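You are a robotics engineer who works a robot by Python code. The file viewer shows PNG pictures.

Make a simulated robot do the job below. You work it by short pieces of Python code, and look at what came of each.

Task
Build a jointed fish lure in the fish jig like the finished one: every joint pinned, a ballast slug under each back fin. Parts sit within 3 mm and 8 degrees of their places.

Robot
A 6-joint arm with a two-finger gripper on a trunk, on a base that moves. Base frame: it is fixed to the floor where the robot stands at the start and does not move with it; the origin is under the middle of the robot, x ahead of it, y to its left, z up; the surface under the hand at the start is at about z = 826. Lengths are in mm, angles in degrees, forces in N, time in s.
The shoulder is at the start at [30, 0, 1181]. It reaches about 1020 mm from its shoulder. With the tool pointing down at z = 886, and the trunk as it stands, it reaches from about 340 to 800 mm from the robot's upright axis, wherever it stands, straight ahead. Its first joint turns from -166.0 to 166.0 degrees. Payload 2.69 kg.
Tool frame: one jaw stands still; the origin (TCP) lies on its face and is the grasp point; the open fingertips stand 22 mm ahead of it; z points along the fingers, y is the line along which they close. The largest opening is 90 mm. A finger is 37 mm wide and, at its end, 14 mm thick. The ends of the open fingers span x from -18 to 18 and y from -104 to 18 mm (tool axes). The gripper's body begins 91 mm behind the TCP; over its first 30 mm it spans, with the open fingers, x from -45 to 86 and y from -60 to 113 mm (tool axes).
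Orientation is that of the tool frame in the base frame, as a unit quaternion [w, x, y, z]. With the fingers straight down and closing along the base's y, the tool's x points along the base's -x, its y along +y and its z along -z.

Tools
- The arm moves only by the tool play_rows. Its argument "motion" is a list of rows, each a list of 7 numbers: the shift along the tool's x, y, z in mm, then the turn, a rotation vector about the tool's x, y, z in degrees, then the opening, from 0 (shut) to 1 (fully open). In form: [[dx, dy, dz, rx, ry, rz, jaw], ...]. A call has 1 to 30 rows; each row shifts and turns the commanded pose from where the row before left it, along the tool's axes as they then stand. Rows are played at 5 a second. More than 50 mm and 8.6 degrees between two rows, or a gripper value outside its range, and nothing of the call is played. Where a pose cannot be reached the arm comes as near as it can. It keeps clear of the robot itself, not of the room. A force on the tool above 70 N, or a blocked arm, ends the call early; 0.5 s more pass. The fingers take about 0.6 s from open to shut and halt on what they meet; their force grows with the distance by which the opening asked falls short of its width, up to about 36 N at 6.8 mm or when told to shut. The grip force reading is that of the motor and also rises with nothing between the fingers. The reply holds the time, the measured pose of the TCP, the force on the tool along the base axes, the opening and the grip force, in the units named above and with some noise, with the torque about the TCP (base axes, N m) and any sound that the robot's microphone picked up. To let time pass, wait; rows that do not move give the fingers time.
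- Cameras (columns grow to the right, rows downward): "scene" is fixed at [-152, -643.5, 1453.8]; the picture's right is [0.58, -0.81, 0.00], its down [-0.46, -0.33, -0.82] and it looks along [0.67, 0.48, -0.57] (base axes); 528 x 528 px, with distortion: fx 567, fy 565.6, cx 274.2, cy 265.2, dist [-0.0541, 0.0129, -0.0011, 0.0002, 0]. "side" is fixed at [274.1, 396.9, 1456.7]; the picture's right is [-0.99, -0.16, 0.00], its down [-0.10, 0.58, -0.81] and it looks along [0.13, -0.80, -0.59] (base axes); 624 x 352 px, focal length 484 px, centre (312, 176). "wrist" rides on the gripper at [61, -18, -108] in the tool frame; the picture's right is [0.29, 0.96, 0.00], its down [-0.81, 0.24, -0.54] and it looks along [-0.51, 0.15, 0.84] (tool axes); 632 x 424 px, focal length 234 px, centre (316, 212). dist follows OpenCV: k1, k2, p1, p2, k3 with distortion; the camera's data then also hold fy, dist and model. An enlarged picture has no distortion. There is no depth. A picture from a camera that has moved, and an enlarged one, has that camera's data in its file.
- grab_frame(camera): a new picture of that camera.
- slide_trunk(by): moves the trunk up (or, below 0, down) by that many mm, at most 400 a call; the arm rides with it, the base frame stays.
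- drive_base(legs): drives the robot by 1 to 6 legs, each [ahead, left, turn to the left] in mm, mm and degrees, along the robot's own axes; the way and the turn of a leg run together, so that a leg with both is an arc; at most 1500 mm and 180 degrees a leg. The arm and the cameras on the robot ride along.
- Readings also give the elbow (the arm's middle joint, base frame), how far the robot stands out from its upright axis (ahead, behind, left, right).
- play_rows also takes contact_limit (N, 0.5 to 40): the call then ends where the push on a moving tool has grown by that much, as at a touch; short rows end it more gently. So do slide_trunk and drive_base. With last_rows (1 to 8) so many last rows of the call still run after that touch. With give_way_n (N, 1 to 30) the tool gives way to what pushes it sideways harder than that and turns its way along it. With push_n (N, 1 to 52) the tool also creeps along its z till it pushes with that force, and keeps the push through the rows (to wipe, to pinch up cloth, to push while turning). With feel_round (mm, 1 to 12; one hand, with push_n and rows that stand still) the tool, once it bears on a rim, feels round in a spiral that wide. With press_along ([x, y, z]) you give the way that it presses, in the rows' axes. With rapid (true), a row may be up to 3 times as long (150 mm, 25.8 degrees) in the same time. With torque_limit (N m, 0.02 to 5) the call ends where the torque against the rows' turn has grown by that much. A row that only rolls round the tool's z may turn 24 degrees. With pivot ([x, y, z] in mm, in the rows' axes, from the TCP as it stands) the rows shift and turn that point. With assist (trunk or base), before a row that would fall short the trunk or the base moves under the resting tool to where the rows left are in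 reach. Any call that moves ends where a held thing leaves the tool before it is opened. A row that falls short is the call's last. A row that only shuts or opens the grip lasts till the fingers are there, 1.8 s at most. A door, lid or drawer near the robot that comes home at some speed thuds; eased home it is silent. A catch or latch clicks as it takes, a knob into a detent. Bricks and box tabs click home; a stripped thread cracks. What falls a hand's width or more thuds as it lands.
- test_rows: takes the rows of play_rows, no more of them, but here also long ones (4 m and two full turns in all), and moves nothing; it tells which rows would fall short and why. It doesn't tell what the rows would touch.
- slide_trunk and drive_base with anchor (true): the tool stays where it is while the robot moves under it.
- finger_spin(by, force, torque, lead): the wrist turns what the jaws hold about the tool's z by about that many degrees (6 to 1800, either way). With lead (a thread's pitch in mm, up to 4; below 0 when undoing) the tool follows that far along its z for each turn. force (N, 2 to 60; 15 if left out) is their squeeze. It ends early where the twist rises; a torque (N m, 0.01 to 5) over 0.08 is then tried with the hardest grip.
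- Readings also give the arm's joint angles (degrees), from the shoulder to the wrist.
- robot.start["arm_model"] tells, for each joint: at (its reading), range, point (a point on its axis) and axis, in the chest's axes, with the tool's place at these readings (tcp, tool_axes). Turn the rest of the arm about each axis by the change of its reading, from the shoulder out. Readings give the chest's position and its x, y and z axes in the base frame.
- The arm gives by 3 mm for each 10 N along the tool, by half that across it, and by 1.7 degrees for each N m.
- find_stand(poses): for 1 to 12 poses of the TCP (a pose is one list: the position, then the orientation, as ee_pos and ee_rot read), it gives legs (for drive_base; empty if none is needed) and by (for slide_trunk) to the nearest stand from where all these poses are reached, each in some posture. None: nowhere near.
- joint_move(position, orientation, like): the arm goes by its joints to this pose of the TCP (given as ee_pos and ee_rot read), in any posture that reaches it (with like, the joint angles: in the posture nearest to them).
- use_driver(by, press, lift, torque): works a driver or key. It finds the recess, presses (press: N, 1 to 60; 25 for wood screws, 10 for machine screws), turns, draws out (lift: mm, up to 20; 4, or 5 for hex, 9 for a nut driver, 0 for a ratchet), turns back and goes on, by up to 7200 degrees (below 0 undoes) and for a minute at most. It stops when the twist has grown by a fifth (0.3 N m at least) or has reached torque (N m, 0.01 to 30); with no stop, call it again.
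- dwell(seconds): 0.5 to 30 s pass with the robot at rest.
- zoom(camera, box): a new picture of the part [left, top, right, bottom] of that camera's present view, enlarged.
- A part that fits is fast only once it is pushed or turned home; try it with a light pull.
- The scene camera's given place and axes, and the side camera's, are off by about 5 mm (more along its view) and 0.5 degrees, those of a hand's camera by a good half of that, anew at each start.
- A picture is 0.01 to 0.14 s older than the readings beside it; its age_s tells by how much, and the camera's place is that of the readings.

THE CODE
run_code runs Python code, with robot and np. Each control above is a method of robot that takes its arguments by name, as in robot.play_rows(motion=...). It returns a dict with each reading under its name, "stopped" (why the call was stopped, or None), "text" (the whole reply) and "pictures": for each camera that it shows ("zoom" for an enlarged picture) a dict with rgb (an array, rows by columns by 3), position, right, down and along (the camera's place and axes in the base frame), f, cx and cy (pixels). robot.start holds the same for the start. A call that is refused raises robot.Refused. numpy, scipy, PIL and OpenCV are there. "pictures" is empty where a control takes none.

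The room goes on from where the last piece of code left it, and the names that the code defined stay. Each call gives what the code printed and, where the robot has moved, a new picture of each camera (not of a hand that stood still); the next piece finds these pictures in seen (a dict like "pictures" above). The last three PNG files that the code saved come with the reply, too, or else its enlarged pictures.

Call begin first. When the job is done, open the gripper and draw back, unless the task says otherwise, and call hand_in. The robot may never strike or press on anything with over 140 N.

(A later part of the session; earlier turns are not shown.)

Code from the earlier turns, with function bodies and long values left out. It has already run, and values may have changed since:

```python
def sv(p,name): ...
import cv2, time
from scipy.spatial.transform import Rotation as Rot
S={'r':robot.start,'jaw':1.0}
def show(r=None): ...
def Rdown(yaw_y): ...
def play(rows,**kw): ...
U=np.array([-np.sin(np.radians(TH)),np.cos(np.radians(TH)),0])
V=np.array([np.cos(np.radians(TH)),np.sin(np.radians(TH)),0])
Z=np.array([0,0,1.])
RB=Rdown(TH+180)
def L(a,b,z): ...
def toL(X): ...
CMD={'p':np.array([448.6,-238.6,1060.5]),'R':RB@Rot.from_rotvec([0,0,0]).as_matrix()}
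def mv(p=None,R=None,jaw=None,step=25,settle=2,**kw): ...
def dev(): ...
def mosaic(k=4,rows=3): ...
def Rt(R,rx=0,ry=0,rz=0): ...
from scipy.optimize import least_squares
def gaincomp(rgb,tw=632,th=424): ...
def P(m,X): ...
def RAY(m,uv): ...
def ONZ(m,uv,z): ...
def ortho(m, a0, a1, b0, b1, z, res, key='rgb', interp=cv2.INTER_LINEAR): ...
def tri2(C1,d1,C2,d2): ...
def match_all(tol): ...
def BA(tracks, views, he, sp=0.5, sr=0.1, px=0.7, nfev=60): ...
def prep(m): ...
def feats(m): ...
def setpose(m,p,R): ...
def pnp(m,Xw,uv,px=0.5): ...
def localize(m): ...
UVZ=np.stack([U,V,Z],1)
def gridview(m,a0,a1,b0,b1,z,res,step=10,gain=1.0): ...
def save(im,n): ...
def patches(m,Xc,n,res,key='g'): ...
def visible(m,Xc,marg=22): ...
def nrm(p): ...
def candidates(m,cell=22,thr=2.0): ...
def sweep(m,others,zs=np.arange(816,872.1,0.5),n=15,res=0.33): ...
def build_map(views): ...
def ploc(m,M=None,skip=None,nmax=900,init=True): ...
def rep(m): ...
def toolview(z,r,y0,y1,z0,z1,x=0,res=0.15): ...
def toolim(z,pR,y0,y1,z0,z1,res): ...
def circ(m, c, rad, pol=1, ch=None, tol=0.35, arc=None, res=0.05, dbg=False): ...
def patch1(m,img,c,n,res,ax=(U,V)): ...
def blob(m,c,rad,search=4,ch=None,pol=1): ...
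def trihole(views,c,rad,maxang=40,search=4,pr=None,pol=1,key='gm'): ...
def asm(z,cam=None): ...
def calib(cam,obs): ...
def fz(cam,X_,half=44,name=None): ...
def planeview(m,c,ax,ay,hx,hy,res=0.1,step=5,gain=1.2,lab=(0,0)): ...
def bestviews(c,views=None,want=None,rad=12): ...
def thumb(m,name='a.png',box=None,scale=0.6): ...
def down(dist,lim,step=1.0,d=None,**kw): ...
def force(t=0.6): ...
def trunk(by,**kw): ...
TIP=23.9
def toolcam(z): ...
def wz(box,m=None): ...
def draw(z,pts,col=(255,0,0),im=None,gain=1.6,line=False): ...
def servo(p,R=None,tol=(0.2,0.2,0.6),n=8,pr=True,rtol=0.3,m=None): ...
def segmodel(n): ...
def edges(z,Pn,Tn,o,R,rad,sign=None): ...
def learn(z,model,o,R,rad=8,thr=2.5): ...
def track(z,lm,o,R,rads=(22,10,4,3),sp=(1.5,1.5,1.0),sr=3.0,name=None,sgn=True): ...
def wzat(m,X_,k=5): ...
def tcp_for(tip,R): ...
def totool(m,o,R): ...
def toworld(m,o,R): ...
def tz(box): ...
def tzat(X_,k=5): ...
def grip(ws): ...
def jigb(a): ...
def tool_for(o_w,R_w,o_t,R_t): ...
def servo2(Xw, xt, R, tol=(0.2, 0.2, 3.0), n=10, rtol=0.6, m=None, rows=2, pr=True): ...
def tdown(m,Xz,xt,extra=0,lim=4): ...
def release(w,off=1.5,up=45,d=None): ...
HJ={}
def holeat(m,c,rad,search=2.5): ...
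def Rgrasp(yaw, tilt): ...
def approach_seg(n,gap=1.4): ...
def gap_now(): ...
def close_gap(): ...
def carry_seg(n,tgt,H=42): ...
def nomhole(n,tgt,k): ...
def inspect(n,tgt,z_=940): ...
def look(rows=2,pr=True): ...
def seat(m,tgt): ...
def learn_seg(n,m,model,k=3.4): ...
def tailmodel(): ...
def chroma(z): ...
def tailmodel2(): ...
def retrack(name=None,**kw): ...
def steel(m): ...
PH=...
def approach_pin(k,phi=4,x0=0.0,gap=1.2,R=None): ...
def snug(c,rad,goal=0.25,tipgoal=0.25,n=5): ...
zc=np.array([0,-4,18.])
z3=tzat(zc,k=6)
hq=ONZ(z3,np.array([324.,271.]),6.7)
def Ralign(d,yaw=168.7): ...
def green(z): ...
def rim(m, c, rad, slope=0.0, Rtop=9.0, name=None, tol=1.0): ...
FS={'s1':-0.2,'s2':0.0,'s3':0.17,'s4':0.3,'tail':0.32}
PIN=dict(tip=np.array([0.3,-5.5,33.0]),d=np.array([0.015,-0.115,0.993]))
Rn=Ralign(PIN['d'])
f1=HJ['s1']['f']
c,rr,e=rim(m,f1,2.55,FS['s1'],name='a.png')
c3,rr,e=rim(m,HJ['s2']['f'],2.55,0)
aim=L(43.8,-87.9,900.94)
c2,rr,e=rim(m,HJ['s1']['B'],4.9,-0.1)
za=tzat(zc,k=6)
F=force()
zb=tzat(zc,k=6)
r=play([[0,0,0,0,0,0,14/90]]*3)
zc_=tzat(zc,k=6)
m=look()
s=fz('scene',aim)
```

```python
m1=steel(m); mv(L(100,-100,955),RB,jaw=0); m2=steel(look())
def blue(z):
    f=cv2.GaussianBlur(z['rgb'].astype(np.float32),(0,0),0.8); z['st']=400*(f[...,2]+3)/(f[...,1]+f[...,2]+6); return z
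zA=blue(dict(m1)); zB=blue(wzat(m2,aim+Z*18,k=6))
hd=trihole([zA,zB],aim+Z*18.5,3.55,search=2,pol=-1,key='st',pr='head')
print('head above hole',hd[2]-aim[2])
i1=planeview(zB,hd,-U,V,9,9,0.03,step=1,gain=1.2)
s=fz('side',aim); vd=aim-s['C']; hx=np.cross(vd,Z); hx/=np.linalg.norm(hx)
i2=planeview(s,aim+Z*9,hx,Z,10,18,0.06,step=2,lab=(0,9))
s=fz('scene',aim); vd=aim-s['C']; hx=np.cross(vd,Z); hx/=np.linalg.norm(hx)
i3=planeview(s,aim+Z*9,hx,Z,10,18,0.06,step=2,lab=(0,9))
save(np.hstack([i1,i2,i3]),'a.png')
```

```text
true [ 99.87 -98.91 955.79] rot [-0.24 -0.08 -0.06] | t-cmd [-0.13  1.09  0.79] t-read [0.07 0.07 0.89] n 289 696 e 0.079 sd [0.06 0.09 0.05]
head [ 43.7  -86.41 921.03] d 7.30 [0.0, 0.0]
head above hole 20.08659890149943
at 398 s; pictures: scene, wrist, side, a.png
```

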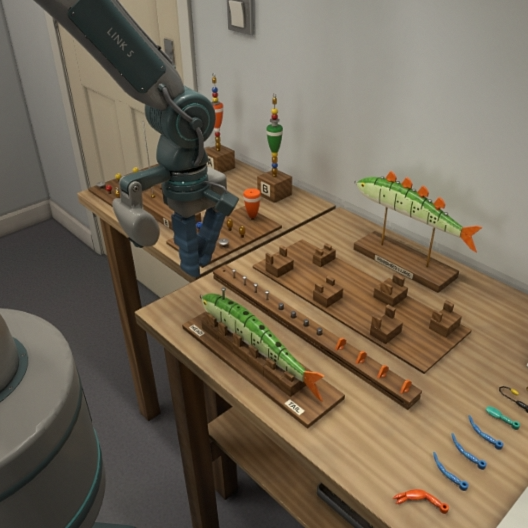

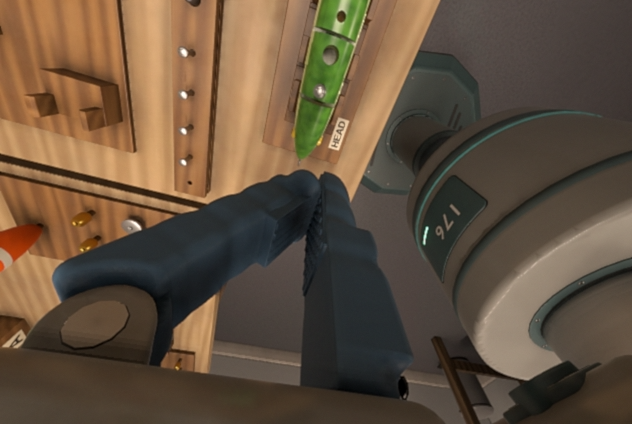

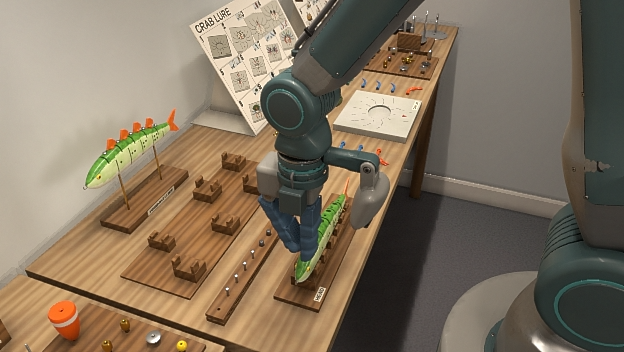

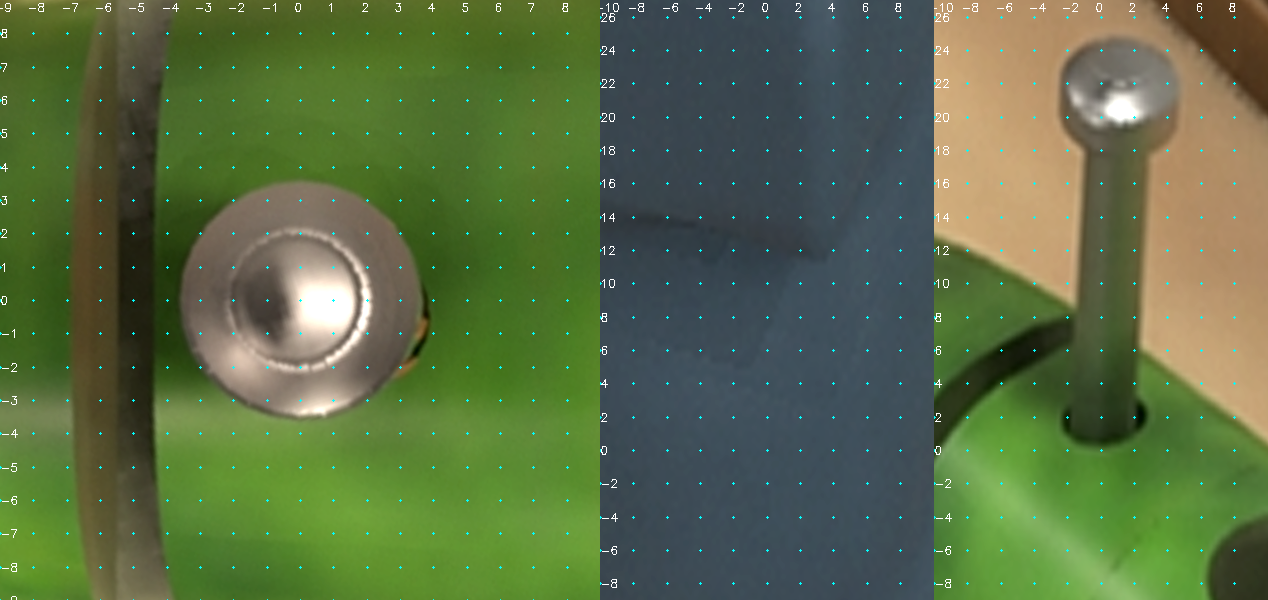

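```python
xp=np.array([0,4.5,TIP]); top=hd+Z*1.6
mv(jaw=20/90); mv(top+Z*12-RB@xp,RB); m=servo2(top+Z*4,xp,RB,tol=(0.6,0.4,1.0),rtol=0.8) if False else look()
mv(top+Z*4-RB@xp,RB); m=servo2(top+Z*4,xp,RB,tol=(0.6,0.4,1.0),rtol=0.8)
def pushsteps(n,by=1,lim=6,ref=None):
    out=[]
    for i in range(n):
        r=trunk(-by); F=force(0.5); out.append(F); print('  step',i,'z cmd %.1f'%((CMD['p']+CMD['R']@xp)[2]-ref),F, 'SOUND' if 'sound' in r['text'].lower() else '')
        if F[2]>lim or np.abs(F[:2]).max()>4: break
    return out
pushsteps(10,ref=aim[2],lim=5); m=look(); print((m['p']+m['R']@xp-aim)@UVZ)
save(np.clip(tzat(np.array([0,0,30.]),k=6)['rgb']*1.5,0,255).astype(np.uint8),'a.png')
```

```text
true [ 43.78 -81.46 958.38] rot [-0.11 -0.09 -0.08] | t-cmd [ 0.09  0.45 -0.15] t-read [-0.39  0.49 -1.32] n 370 900 e 0.070 sd [0.05 0.08 0.04]
  servo 0 err [-0.25  0.51  0.02] rot [ 0.07 -0.01  0.05] n 347
  servo 1 err [-0.43  0.07  0.32] rot [ 0.08 -0.01  0.05] n 347
  step 0 z cmd 24.4 [0.12 0.08 0.3 ] 
  step 1 z cmd 23.4 [-0.84  0.37 -0.4 ] 
  step 2 z cmd 22.4 [ 0.53  0.1  -0.3 ] 
  step 3 z cmd 21.4 [0.18 0.37 0.7 ] 
  step 4 z cmd 20.4 [-1.2   0.14 -0.1 ] 
  step 5 z cmd 19.4 [ 0.41  0.53 -0.1 ] 
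  step 6 z cmd 18.4 [0.61 0.49 2.3 ] 
  step 7 z cmd 17.4 [0.14 0.69 3.2 ] 
  step 8 z cmd 16.4 [-1.2   0.14  3.  ] 
  step 9 z cmd 15.4 [0.02 0.61 2.4 ] 
true [ 44.12 -82.18 941.48] rot [ 0.09  0.04 -0.03] | t-cmd [-0.02 -0.23  1.28] t-read [ 0.88 -0.11  0.08] n 310 849 e 0.063 sd [0.07 0.12 0.04]
[ 0.29  1.24 16.64]
at 413 s; pictures: scene, wrist, side, a.png
```

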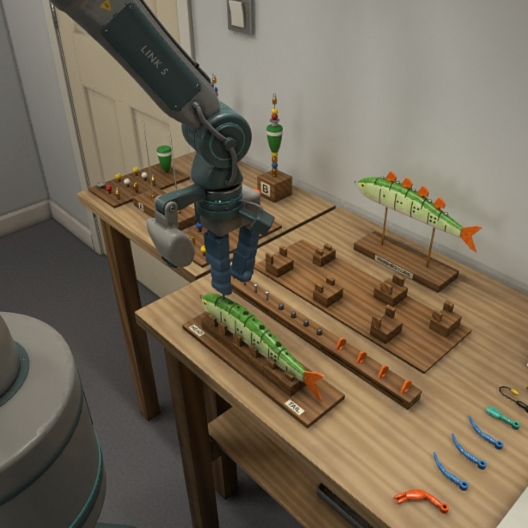

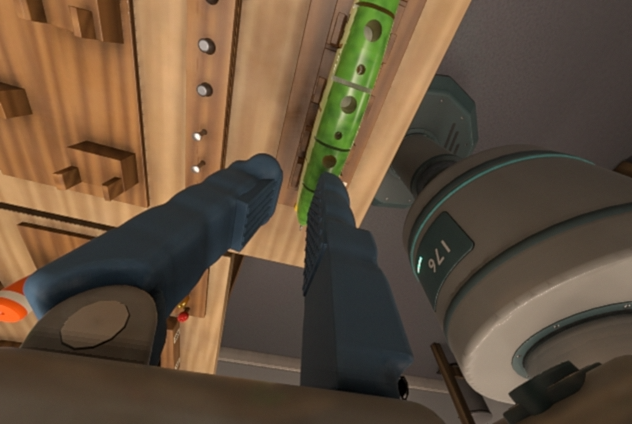

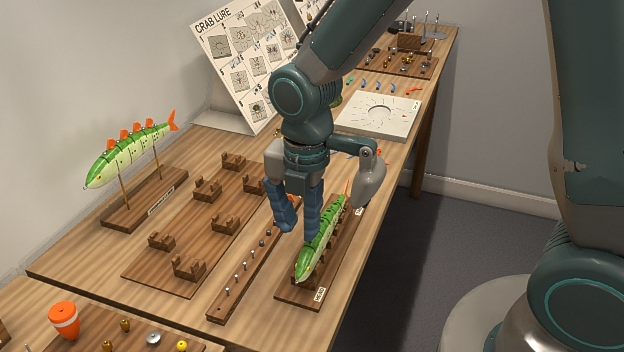

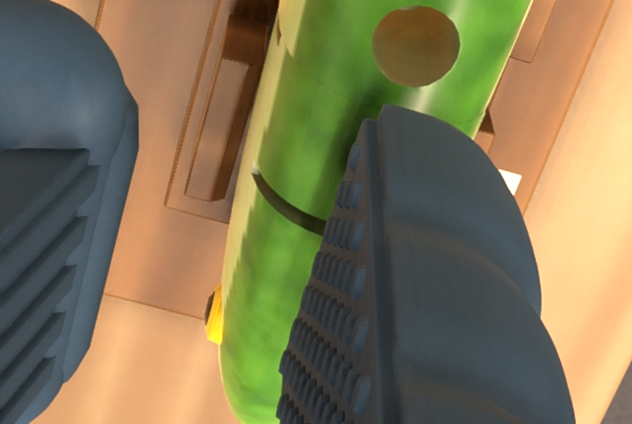

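```python
trunk(3); m=look(pr=False); h=(m['p']+m['R']@xp)[2]
m=servo2(np.array([aim[0],aim[1],h])+V*0.3,xp,RB,tol=(0.6,0.4,0.8),rtol=0.8,m=m)
Fs=pushsteps(19,ref=aim[2],lim=8); m=look(); print((m['p']+m['R']@xp-aim)@UVZ)
```

```text
servo 0 err [ 0.2  -0.55  0.  ] rot [-0.01 -0.03  0.07] n 312
  servo 1 err [ 0.11 -0.78  0.12] rot [-0.01 -0.02  0.06] n 316
  servo 2 err [-0.72 -0.39 -0.71] rot [-0.01 -0.04  0.06] n 315
  servo 3 err [-0.04 -0.15  0.62] rot [-0.   -0.01  0.07] n 299
  step 0 z cmd 16.8 [-0.45 -0.22  1.  ] 
  step 1 z cmd 15.8 [-0.47 -0.82  0.4 ] 
  step 2 z cmd 14.8 [0.71 0.47 2.2 ] 
  step 3 z cmd 13.8 [-0.47 -0.31  1.9 ] 
  step 4 z cmd 12.8 [-0.37  0.69  0.  ] 
  step 5 z cmd 11.8 [-0.94 -0.63  3.7 ] 
  step 6 z cmd 10.8 [-1.12 -1.51  5.5 ] 
  step 7 z cmd 9.8 [-1.18 -0.78  6.6 ] 
  step 8 z cmd 8.8 [-0.67 -0.27  6.3 ] 
  step 9 z cmd 7.8 [-1.41 -0.94  8.1 ] 
true [ 43.62 -83.   936.13] rot [-0.09  0.    0.03] | t-cmd [-0.24 -0.05  3.53] t-read [0.82 0.71 0.23] n 295 821 e 0.057 sd [0.07 0.14 0.05]
[-0.2   0.36 11.3 ]
at 427 s; pictures: scene, wrist, side, 2040_zoom.png, 2041_zoom.png, 2042_zoom.png
```

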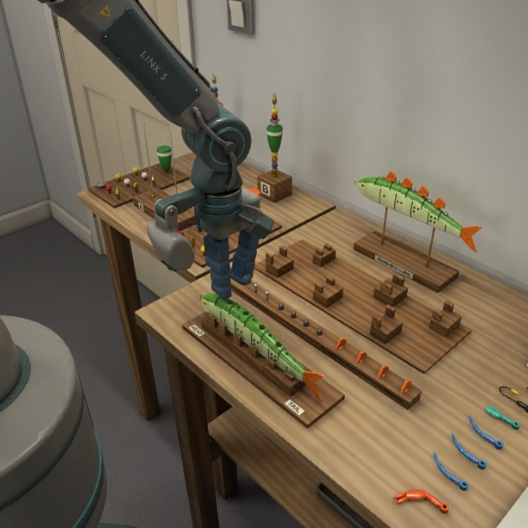

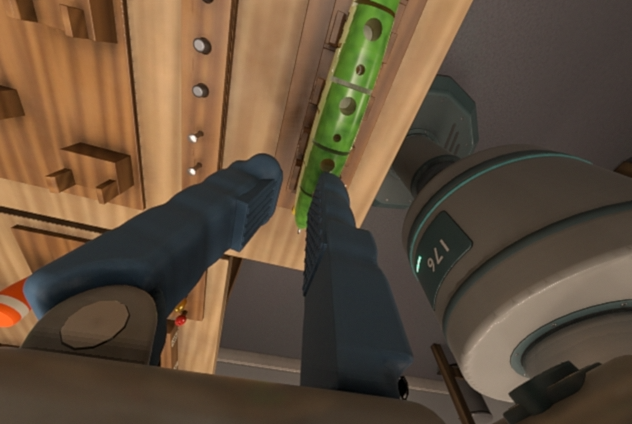

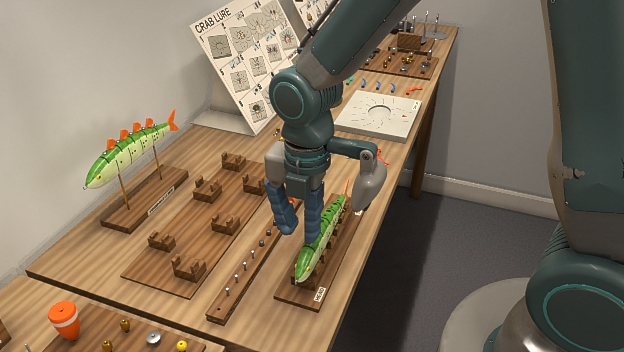

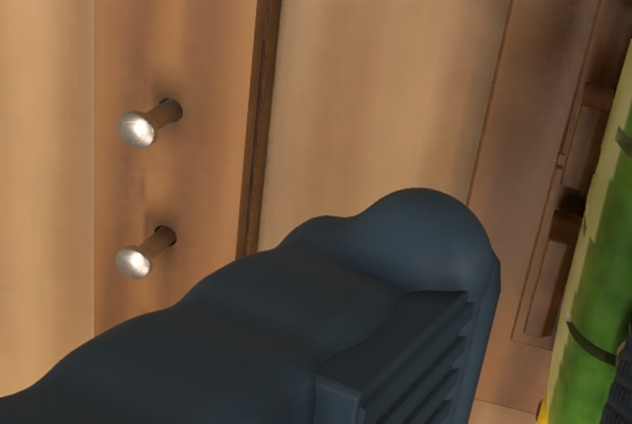

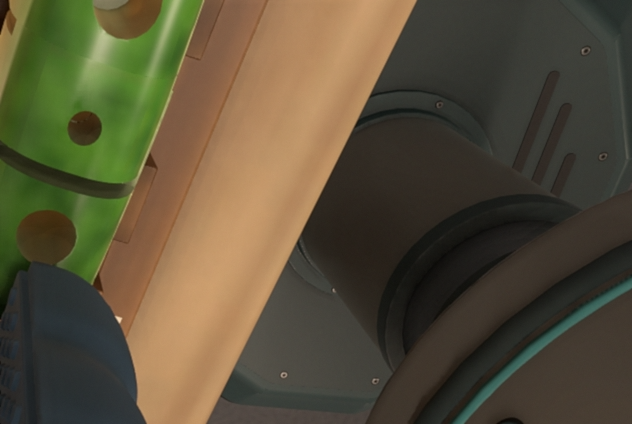

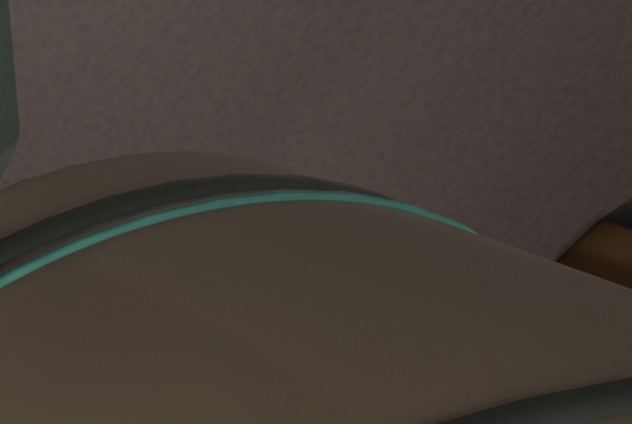

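```python
trunk(6); s=fz('scene',aim); trunk(14); mv(CMD['p']+U*40-V*10); m=look()
c2,rr,e=rim(m,HJ['s1']['B'],4.9,-0.1); print('B1',toL(c2),rr,e)
zB=blue(wzat(m,aim+Z*10,k=5)); b,q=blob(zB,aim+Z*9.7,3.55,2,ch=zB['st'],pol=-1); b,rr,e=circ(zB,b,3.55,-1,ch=zB['st']); print('head',toL(b),rr,e)
sv(zB,'a.png'); fz('scene',aim-Z*10,name='b.png');
```

```text
true [ 84.36 -93.66 952.7 ] rot [0.   0.09 0.01] | t-cmd [ 0.75 -0.66 -3.43] t-read [0.85 0.61 1.  ] n 253 716 e 0.087 sd [0.06 0.11 0.06]
B1 [ 26.19 -87.91 903.09] 4.8195430969368065 0.02661005562670926
head [ 44.75 -87.93 910.64] 3.6667821356504917 0.03702939759494463
at 429 s; pictures: scene, wrist, side, a.png, b.png
```

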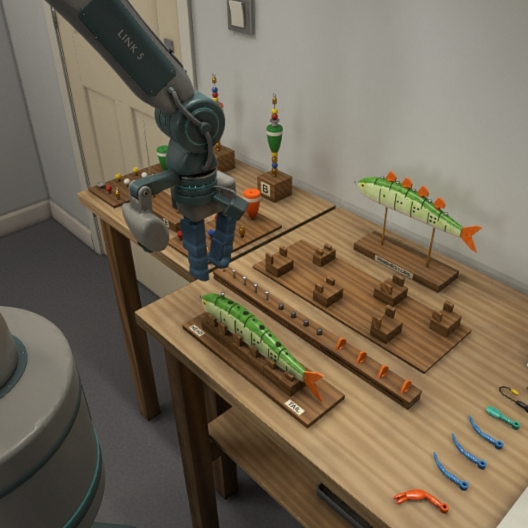

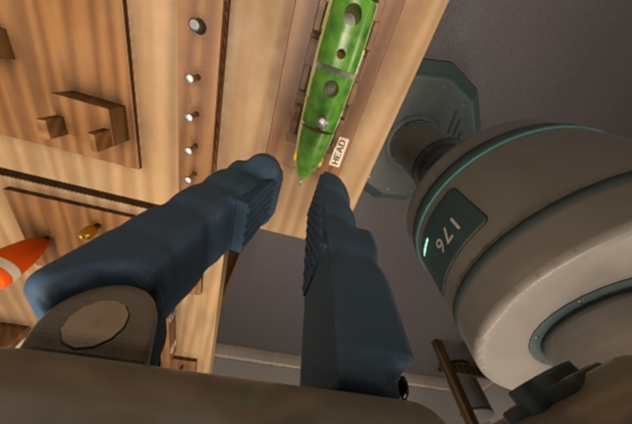

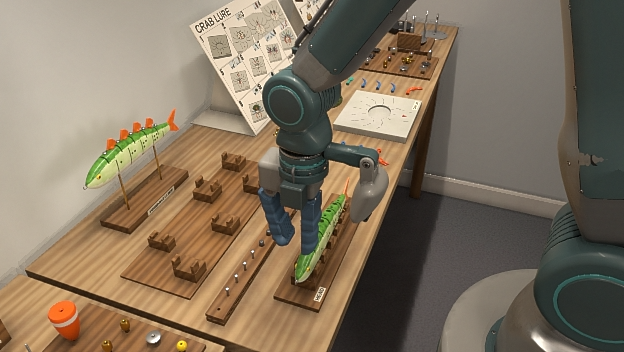

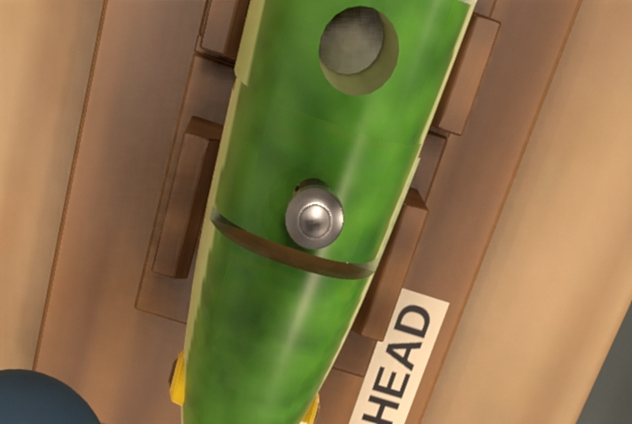

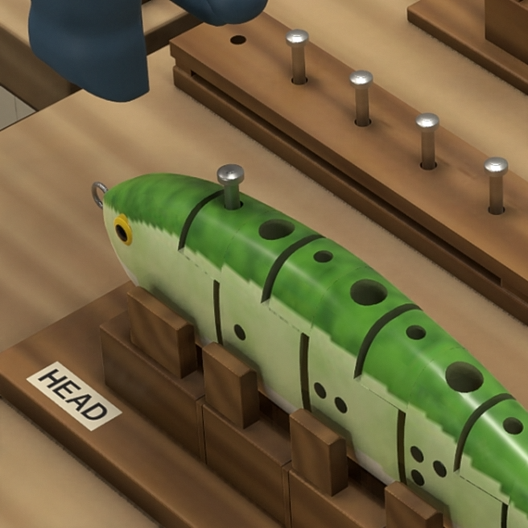

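```python
aim=L(44.45,-87.9,900.94)
def press(aim,start,lim=16,xp=xp,R=RB,stop=2.0,fast=0):
    c0=CMD['p'].copy(); p=aim+Z*(start+3)-R@xp
    mv(np.array([p[0],p[1],max(c0[2],p[2]+6)]),R,jaw=20/90); mv(p)
    m=servo2(aim+Z*(start+3),xp,R,tol=(0.45,0.4,1.2),rtol=0.8,pr=False); print('  start',(m['p']+m['R']@xp-aim)@UVZ)
    trunk(-2); tot=0
    for i in range(16):
        r=trunk(-2); F=force(0.5); m=look(pr=False); e=(m['p']+m['R']@xp-aim)@UVZ
        print('  ',e,F,[l for l in r['text'].split('\n') if 'sound' in l or 'click' in l])
        if F[2]>lim or np.abs(F[:2]).max()>6 or e[2]<stop: break
    return m,e,F
m,e,F=press(aim,12)
```

```text
start [-0.   -0.11 14.52]
   [ 0.27  0.25 11.59] [-0.18 -0.37  3.4 ] []
   [-0.11  0.24 11.34] [ 0.35 -1.29  5.7 ] []
   [0.03 0.47 9.74] [-0.45 -1.23  8.  ] []
   [0.19 0.29 7.48] [-1.45 -1.14  8.2 ] []
   [-0.12  0.25  5.48] [-0.81 -0.96  8.5 ] []
   [-0.28  0.56  3.39] [-1.04 -2.14  8.8 ] []
   [-0.22  0.11  2.6 ] [ 0.12 -0.43 11.3 ] []
   [0.01 0.67 2.42] [ 0.17 -2.18 16.2 ] []
at 441 s; pictures: scene, wrist, side, 2148_zoom.png, 2149_zoom.png, 2150_zoom.png
```

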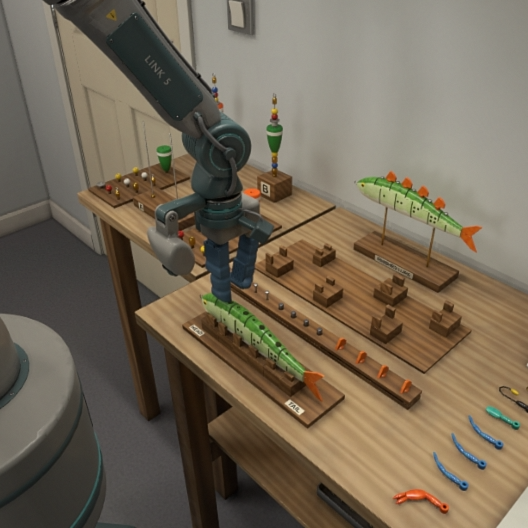

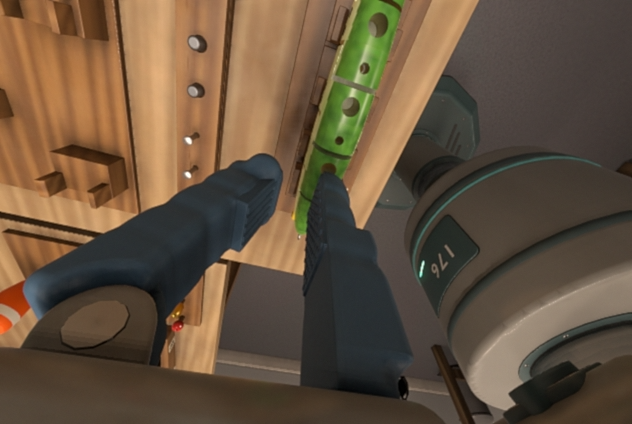

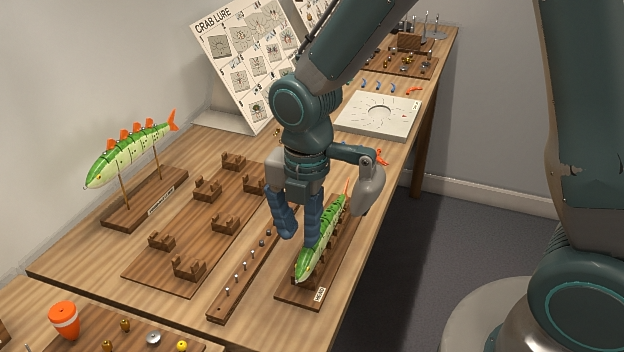

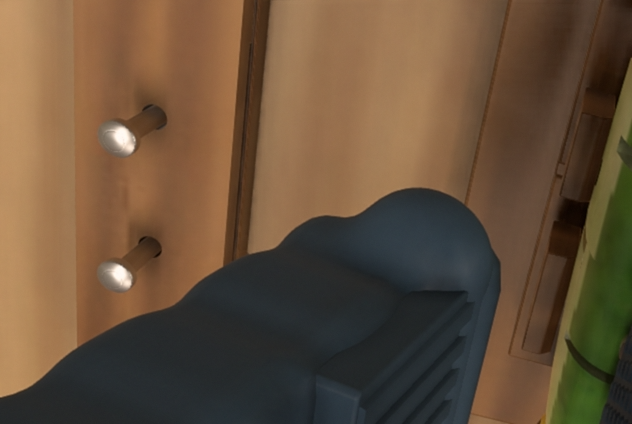

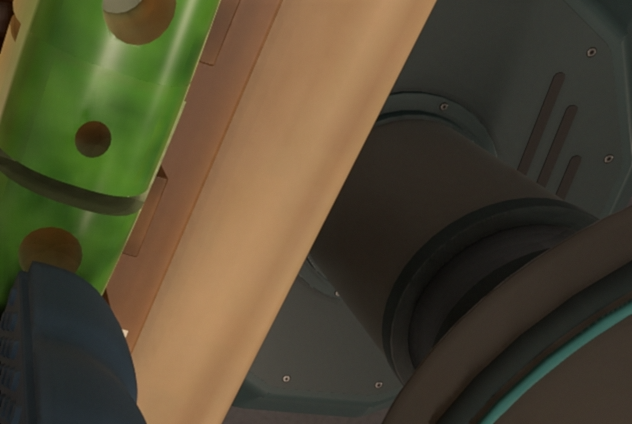

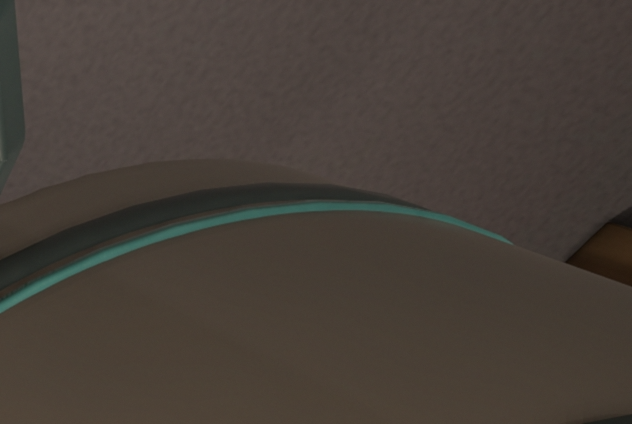

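```python
trunk(30); mv(L(140,-20,950),RB)
s=fz('scene',aim-Z*5,name='b.png')
m=approach_pin(1,phi=3,x0=9.0)
m,ct=snug(PH[1],3.55,goal=0.0)
zc=np.array([9,-4,20.]); z0=tzat(zc,k=6)
grip([12,8.5,5.0]); z1=tzat(zc,k=6)
trunk(5); trunk(25,contact_limit=5); show(); z2=tzat(zc,k=6)
save(np.hstack([np.clip(z['rgb']*1.3,0,255).astype(np.uint8)[:,100:530] for z in (z0,z1,z2)]),'a.png')
```

```text
servo 0 err [1.07 0.64 5.45] rot [ 0.06  0.11 -0.07] n 256
  servo 1 err [-0.2  -0.05  1.06] rot [ 0.06  0.06 -0.04] n 261
true [152.34  12.77 861.98] rot [-0.   -0.07  0.05] | t-cmd [-0.42  0.25 -0.03] t-read [0.25 0.18 0.98] n 204 548 e 0.104 sd [0.04 0.05 0.07]
F [-0.22  0.45 -0.2 ] tip above strip 1.52
  gap 1.08 tip 1.50 x 8.80 [0.57 0.29 0.6 ]
  gap -0.28 tip 1.08 x 8.83 [ 0.8  -0.57 -0.3 ]
  gap 0.24 tip -0.09 x 8.62 [-0.49  0.1   0.2 ]
  grip w 7.3 g 5.6 F [0.61 0.49 1.3 ]
t 458.2 p [492.8 -93.3 889. ] z [-0.0482, 0.0148, -0.9987] yaw_y 168.56 F [0.0, -0.3, 0.0] T [0.0, -0.01, 0.05] w 7.3 g 5.4 stop None
at 458 s; pictures: scene, wrist, side, b.png, a.png
```

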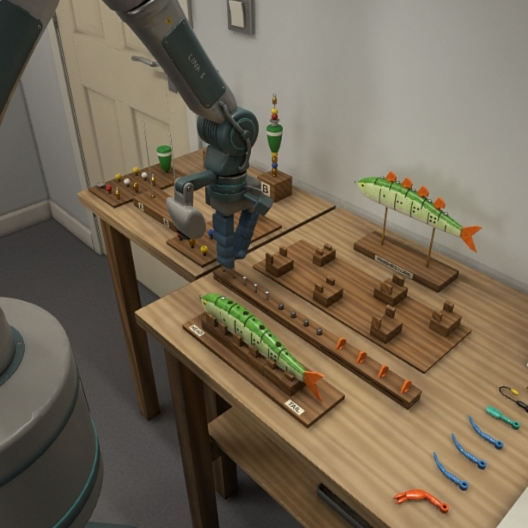

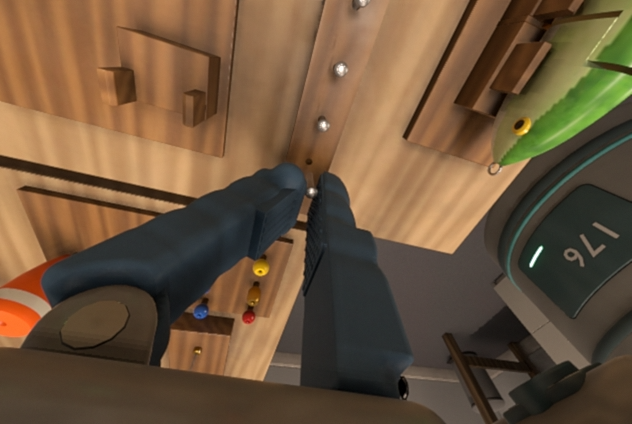

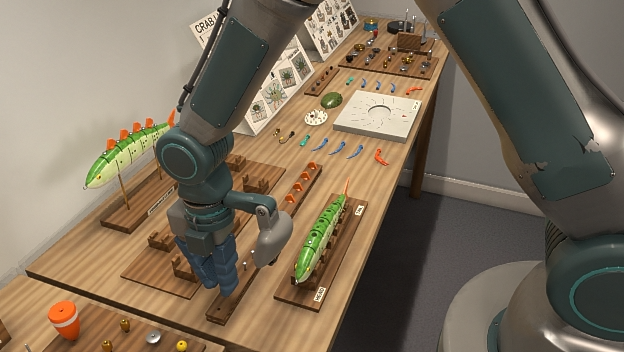

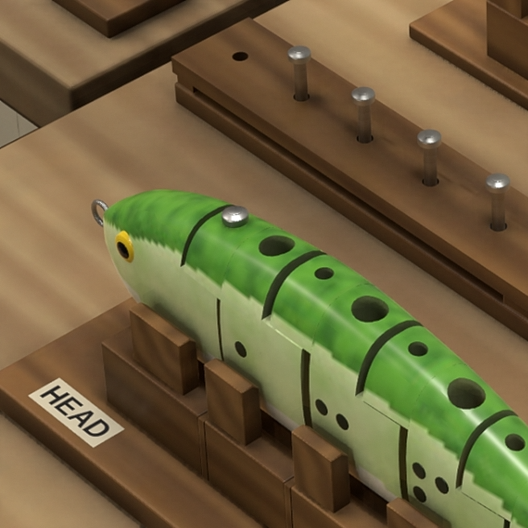

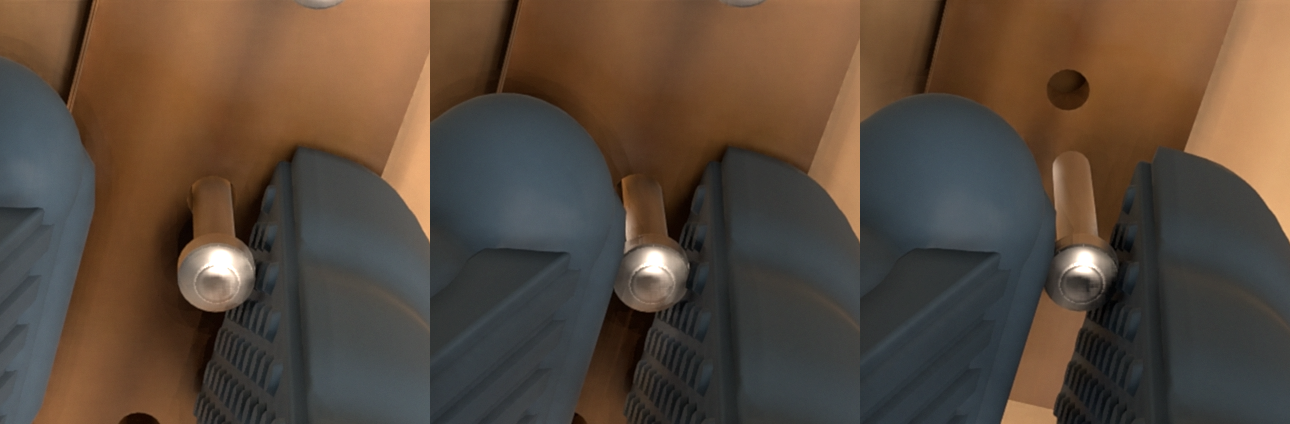

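```python
from scipy.ndimage import gaussian_filter1d
def coledge(z,q,nn,rad):
    t=np.stack([nn[:,1],-nn[:,0]],1); ss=np.arange(-rad-2,rad+2.01,0.25)
    uv=(q[:,None,None]+ss[None,:,None,None]*nn[:,None,None]+np.arange(-1,2)[None,None,:,None]*t[:,None,None]).astype(np.float32)
    f=np.log(z['rgb'].astype(np.float32)+12); f=np.dstack([0.5*f.mean(2),f[...,2]-f[...,0],f[...,1]-f[...,0]]).astype(np.float32)
    pr=cv2.remap(f,uv[...,0].reshape(len(q),-1),uv[...,1].reshape(len(q),-1),cv2.INTER_LINEAR,borderMode=cv2.BORDER_REPLICATE).reshape(len(q),len(ss),3,3).mean(2)
    g=np.linalg.norm(gaussian_filter1d(pr,4,axis=1,order=1),axis=2)[:,8:-8]*4; ss=ss[8:-8]
    k=(g*np.exp(-(ss/rad)**2*0.7)).argmax(1); return q+nn*ss[k][:,None],g[np.arange(len(q)),k]*(k>0)*(k<len(ss)-1)
def frame(d,h,C):
    d=d/np.linalg.norm(d); v=h-C; e1=np.cross(d,v); e1/=np.linalg.norm(e1); e2=np.cross(e1,d); return d,e1,e2   # e2 points away from the camera
def ringpts(z,c,e1,e2,r,angs):
    a=np.radians(angs); X_=c+r*(np.cos(a)[:,None]*e1+np.sin(a)[:,None]*e2); q=P(z,X_); t=P(z,X_+0.05*(-np.sin(a)[:,None]*e1+np.cos(a)[:,None]*e2))-q
    t/=np.linalg.norm(t,axis=1,keepdims=True); return q,np.stack([-t[:,1],t[:,0]],1)
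def sidepts(z,h,d,e1,r,ss):
    qs=[];ns=[]
    for sg in (1,-1):
        X_=h+np.array(ss)[:,None]*d+sg*r*e1; q=P(z,X_); t=P(z,X_+0.1*d)-q; t/=np.linalg.norm(t,axis=1,keepdims=True); qs.append(q);ns.append(np.stack([-t[:,1],t[:,0]],1))
    return np.vstack(qs),np.vstack(ns)
def fitsil(z,fun,x0,sd,rads=(8,5,3,2.5),name=None,gain=1.4):
    x=np.array(x0,float); x0=x.copy()
    for rad in rads:
        q,nn=fun(x); e,st=coledge(z,q,nn,rad); w=np.clip(st/0.02,0,1)
        def res(x):
            r=((fun(x)[0]-e)*nn).sum(1)/max(rad/5,0.6); return np.concatenate([w*np.sign(r)*np.sqrt(np.log1p(r*r)),(x-x0)/np.array(sd)])
        x=least_squares(res,x).x
    q,nn=fun(x); r=np.abs(((q-e)*nn).sum(1)); print('  fit',x,'in',int(((r<1)&(w>0.5)).sum()),'of',len(q))
    if name:
        im=cv2.resize(np.clip(z['rgb']*gain,0,255).astype(np.uint8),None,fx=2,fy=2,interpolation=cv2.INTER_CUBIC)
        for a in q: cv2.circle(im,(int((a[0]*2+0.5)*16),int((a[1]*2+0.5)*16)),20,(255,0,0),-1,cv2.LINE_AA,4)
        save(im[:,250:1014],name)
    return x
def fitpin(x0,hz,name=None,rads=(8,5,3,2.5)):
    z=tzat(np.array([x0[0],x0[1]-1,18.]),k=6)
    def fun(x):
        h=np.array([x[0],x[1],hz]); d,e1,e2=frame(np.array([np.radians(x[2]),np.radians(x[3]),1]),h,z['C'])
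        parts=[ringpts(z,h,e1,e2,3.55,np.arange(0,181,9)),sidepts(z,h,d,e1,1.95,np.arange(12,23.1,1.0)),ringpts(z,h+d*23.4,e1,e2,1.95,np.array([190,200,210,220,320,330,340,350])),ringpts(z,h+d*26.4,e1,e2,1.0,np.arange(250,291,5))]
        return np.vstack([p[0] for p in parts]),np.vstack([p[1] for p in parts])
    x=fitsil(z,fun,x0,[2,2,8,8],name=name,rads=rads); d=np.array([np.radians(x[2]),np.radians(x[3]),1]); d/=np.linalg.norm(d)
    PIN.update(x=x,hz=hz,d=d,tip=np.array([x[0],x[1],hz])+d*26.4); print('  pin tip',PIN['tip']); return x
print(ct)
fitpin([ct[0],-3.3,0,-4],ct[2],'a.png');
```

```text
[ 8.62 -3.59  6.48]
  fit [ 8.8  -3.12  0.66 -3.79] in 45 of 62
  pin tip [ 9.1  -4.86 32.82]
at 458 s; pictures: a.png
```

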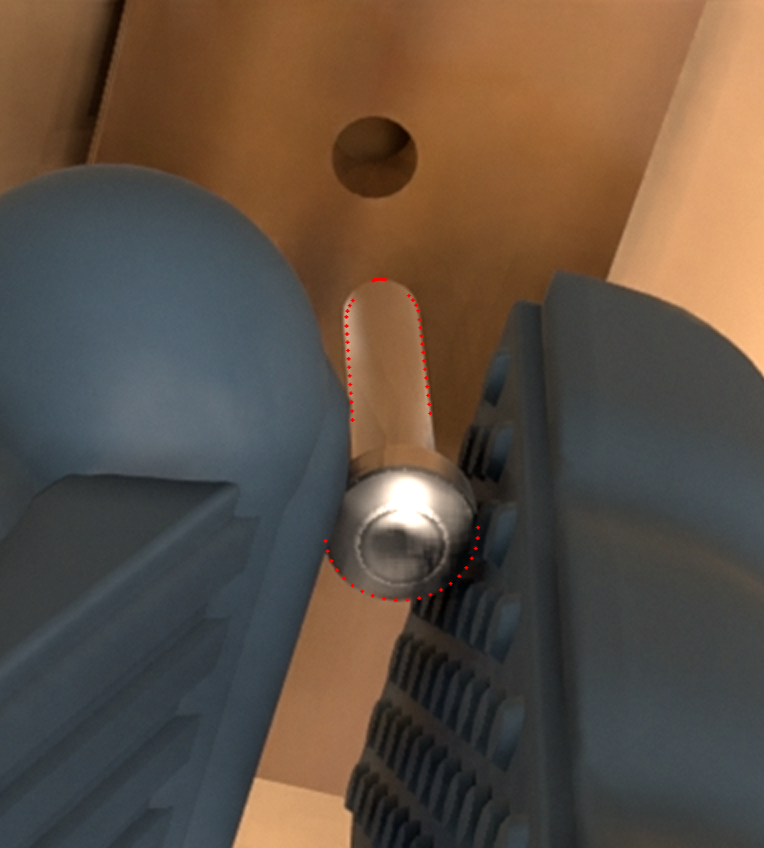

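```python
def hover_pin(n,off=(0,0),yaw=168.7):
    f=HJ[n]['f']; Rn=Ralign(PIN['d'],yaw); c0=CMD['p'].copy(); p=f+Z*60-Rn@PIN['tip']; zt=max(p[2],985)
    mv(np.array([c0[0],c0[1],zt])); mv(np.array([p[0],p[1],zt]),Rn); mv(f+Z*22-Rn@PIN['tip'])
    m=look(pr=False); fitpin(PIN['x'],PIN['hz'],'a.png',rads=(5,3,2.5)); Rn=Ralign(PIN['d'],yaw)
    c,rr,e=rim(m,f,2.5,FS[n]); print('hole',toL(c),'was',toL(f),'r %.2f e %.3f'%(rr,e)); 
    if np.linalg.norm(c-f)>1.2 or e>0.08: raise RuntimeError('hole')
    HJ[n]['f']=c; aim=c+U*off[0]+V*off[1]
    tdown(m,aim[2]+4,PIN['tip']); m=servo2(aim+Z*4,PIN['tip'],Rn,tol=(0.3,0.3,1.5),rtol=0.9)
    return m,aim
def sink_pin(m,aim,depth=8):
    za=tzat(PIN['tip']-[0,0,10],k=6)
    tdown(m,aim[2]-4,PIN['tip'],lim=3); F=force(); m=look(pr=False); e=(m['p']+m['R']@PIN['tip']-aim)@UVZ; print(F,e)
    if F[2]<2:
        tdown(m,aim[2]-depth,PIN['tip'],lim=3); F=force(); m=look(pr=False); e=(m['p']+m['R']@PIN['tip']-aim)@UVZ; print(F,e)
    zb=tzat(PIN['tip']-[0,0,10],k=6)
    save(np.hstack([np.clip(z['rgb']*1.4,0,255).astype(np.uint8)[:,100:530] for z in (za,zb)]),'b.png'); return m,e
m,aim=hover_pin('s2',off=(0.1,-0.1)); m,e=sink_pin(m,aim,9)
```

```text
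fit [ 8.78 -3.1   0.61 -3.91] in 50 of 62
  pin tip [ 9.06 -4.9  32.82]
hole [  7.95 -87.83 904.55] was [  7.74 -87.69 904.55] r 2.43 e 0.009
  servo 0 err [-0.81  0.01 -0.11] rot [-0.31 -0.04 -0.04] n 330
  servo 1 err [-0.01  0.23  0.18] rot [-0.31 -0.01 -0.04] n 332
[-0.8  -0.45 -0.1 ] [-0.08 -0.61 -4.48]
STOP the force on the tool changed by as much as was asked; the commanded pose is now the measured one
[ 0.04 -0.31  2.2 ] [-0.04 -0.03 -8.59]
at 468 s; pictures: scene, wrist, side, a.png, b.png
```

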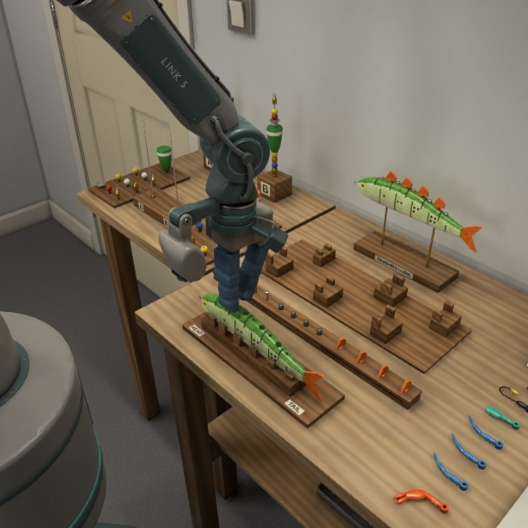

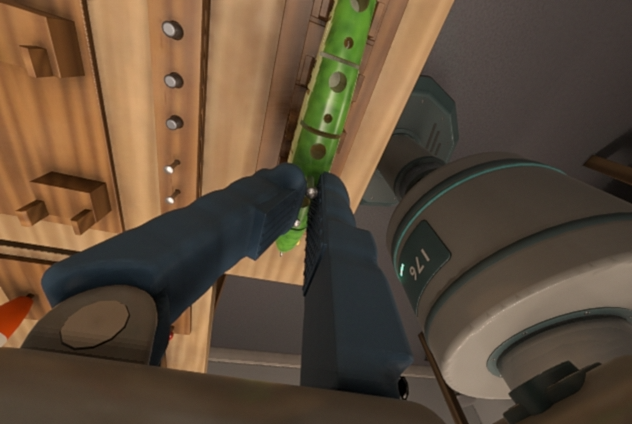

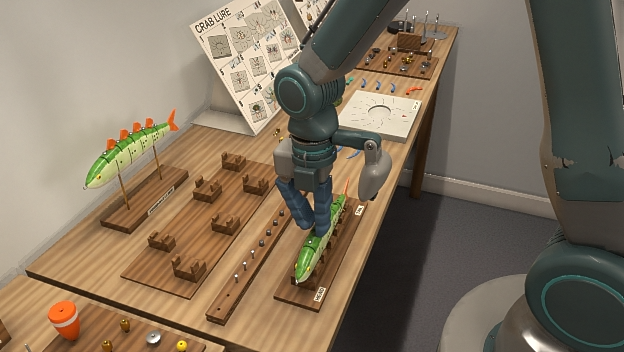

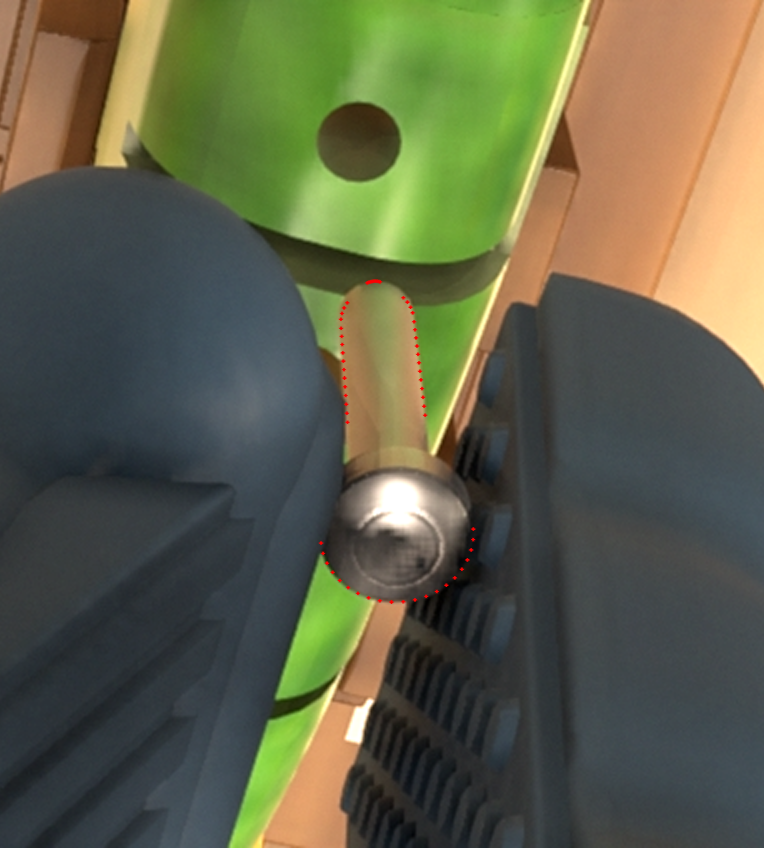

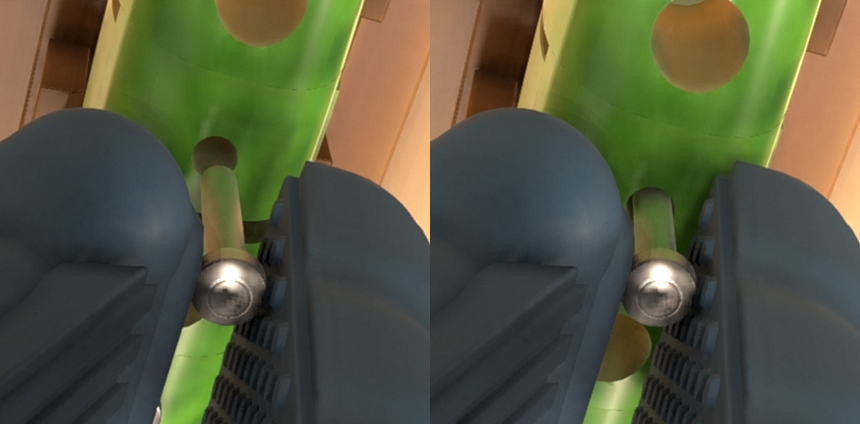

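```python
def release_pin(aim,depth):
    r=play([[0,0,0,0,0,0,14/90]]*3); mv(CMD['p']+CMD['R'][:,1]*1.3+Z*1.5); trunk(26,contact_limit=4); m=look(pr=False)
    hz=26.4-depth; zB=blue(wzat(m,aim+Z*hz*0.7,k=6)); b,q=blob(zB,aim+Z*hz,3.55,3,ch=zB['st'],pol=-1); b,rr,e=circ(zB,b,3.55,-1,ch=zB['st'])
    print('head',(b-aim)@UVZ,'r %.2f e %.3f q %.2f'%(rr,e,q)); save(np.clip(zB['rgb']*1.2,0,255).astype(np.uint8),'a.png'); return m,b
def press(aim,start,lim=15,xp=xp,R=RB,stop=1.8,n=18):
    c0=CMD['p'].copy(); p=aim+Z*(start+3)-R@xp
    mv(np.array([p[0],p[1],max(c0[2],p[2]+5)]),R,jaw=20/90); m=look(pr=False); mv(p)
    m=servo2(aim+Z*(start+3),xp,R,tol=(0.45,0.4,1.2),rtol=0.8,pr=False); print('  start',(m['p']+m['R']@xp-aim)@UVZ)
    trunk(-2)
    for i in range(n):
        r=trunk(-2); F=force(0.5); m=look(pr=False); e=(m['p']+m['R']@xp-aim)@UVZ
        print('  ',e,F,[l for l in r['text'].split('\n') if 'sound' in l or 'click' in l])
        if F[2]>lim or np.abs(F[:2]).max()>6 or e[2]<stop: break
    trunk(32); m2=look(pr=False)
    return m2,e,F
m,hd=release_pin(aim,-e[2])
d=(hd-aim)@UVZ
if np.abs(d[:2]).max()<2.2:
    m,e,F=press(aim+0.5*(U*d[0]+V*d[1]),d[2]+2)
    mv(L(120,-20,955),RB); fz('scene',aim-Z*5,name='b.png')
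```

```text
head [-0.12  0.7  17.81] r 3.64 e 0.032 q 0.87
  start [-0.12 -0.35 22.04]
   [-0.13  0.35 18.83] [-0.04 -0.71  1.4 ] []
   [-0.45  0.09 17.67] [-0.47  0.2   2.6 ] []
   [ 0.17 -0.32 14.78] [-0.08  0.12  0.5 ] []
   [ 0.15  0.05 13.28] [-0.1   1.04  2.3 ] []
   [-0.26 -0.18 12.02] [1.04 0.1  5.8 ] []
   [-0.17  0.27 11.31] [ 0.25 -0.77  7.5 ] []
   [-0.14  0.04  9.97] [ 0.23 -1.88  8.6 ] []
   [-0.07 -0.23  7.38] [ 1.27 -0.77  8.3 ] []
   [-0.02  0.48  4.88] [ 0.17 -1.16  7.3 ] []
   [0.   0.1  3.02] [-0.04 -1.22  8.7 ] []
   [-0.02  0.2   2.36] [ 1.08 -1.24 11.8 ] []
   [0.16 0.24 2.13] [ 0.72 -1.47 17.3 ] []
at 492 s; pictures: scene, wrist, side, a.png, b.png
```

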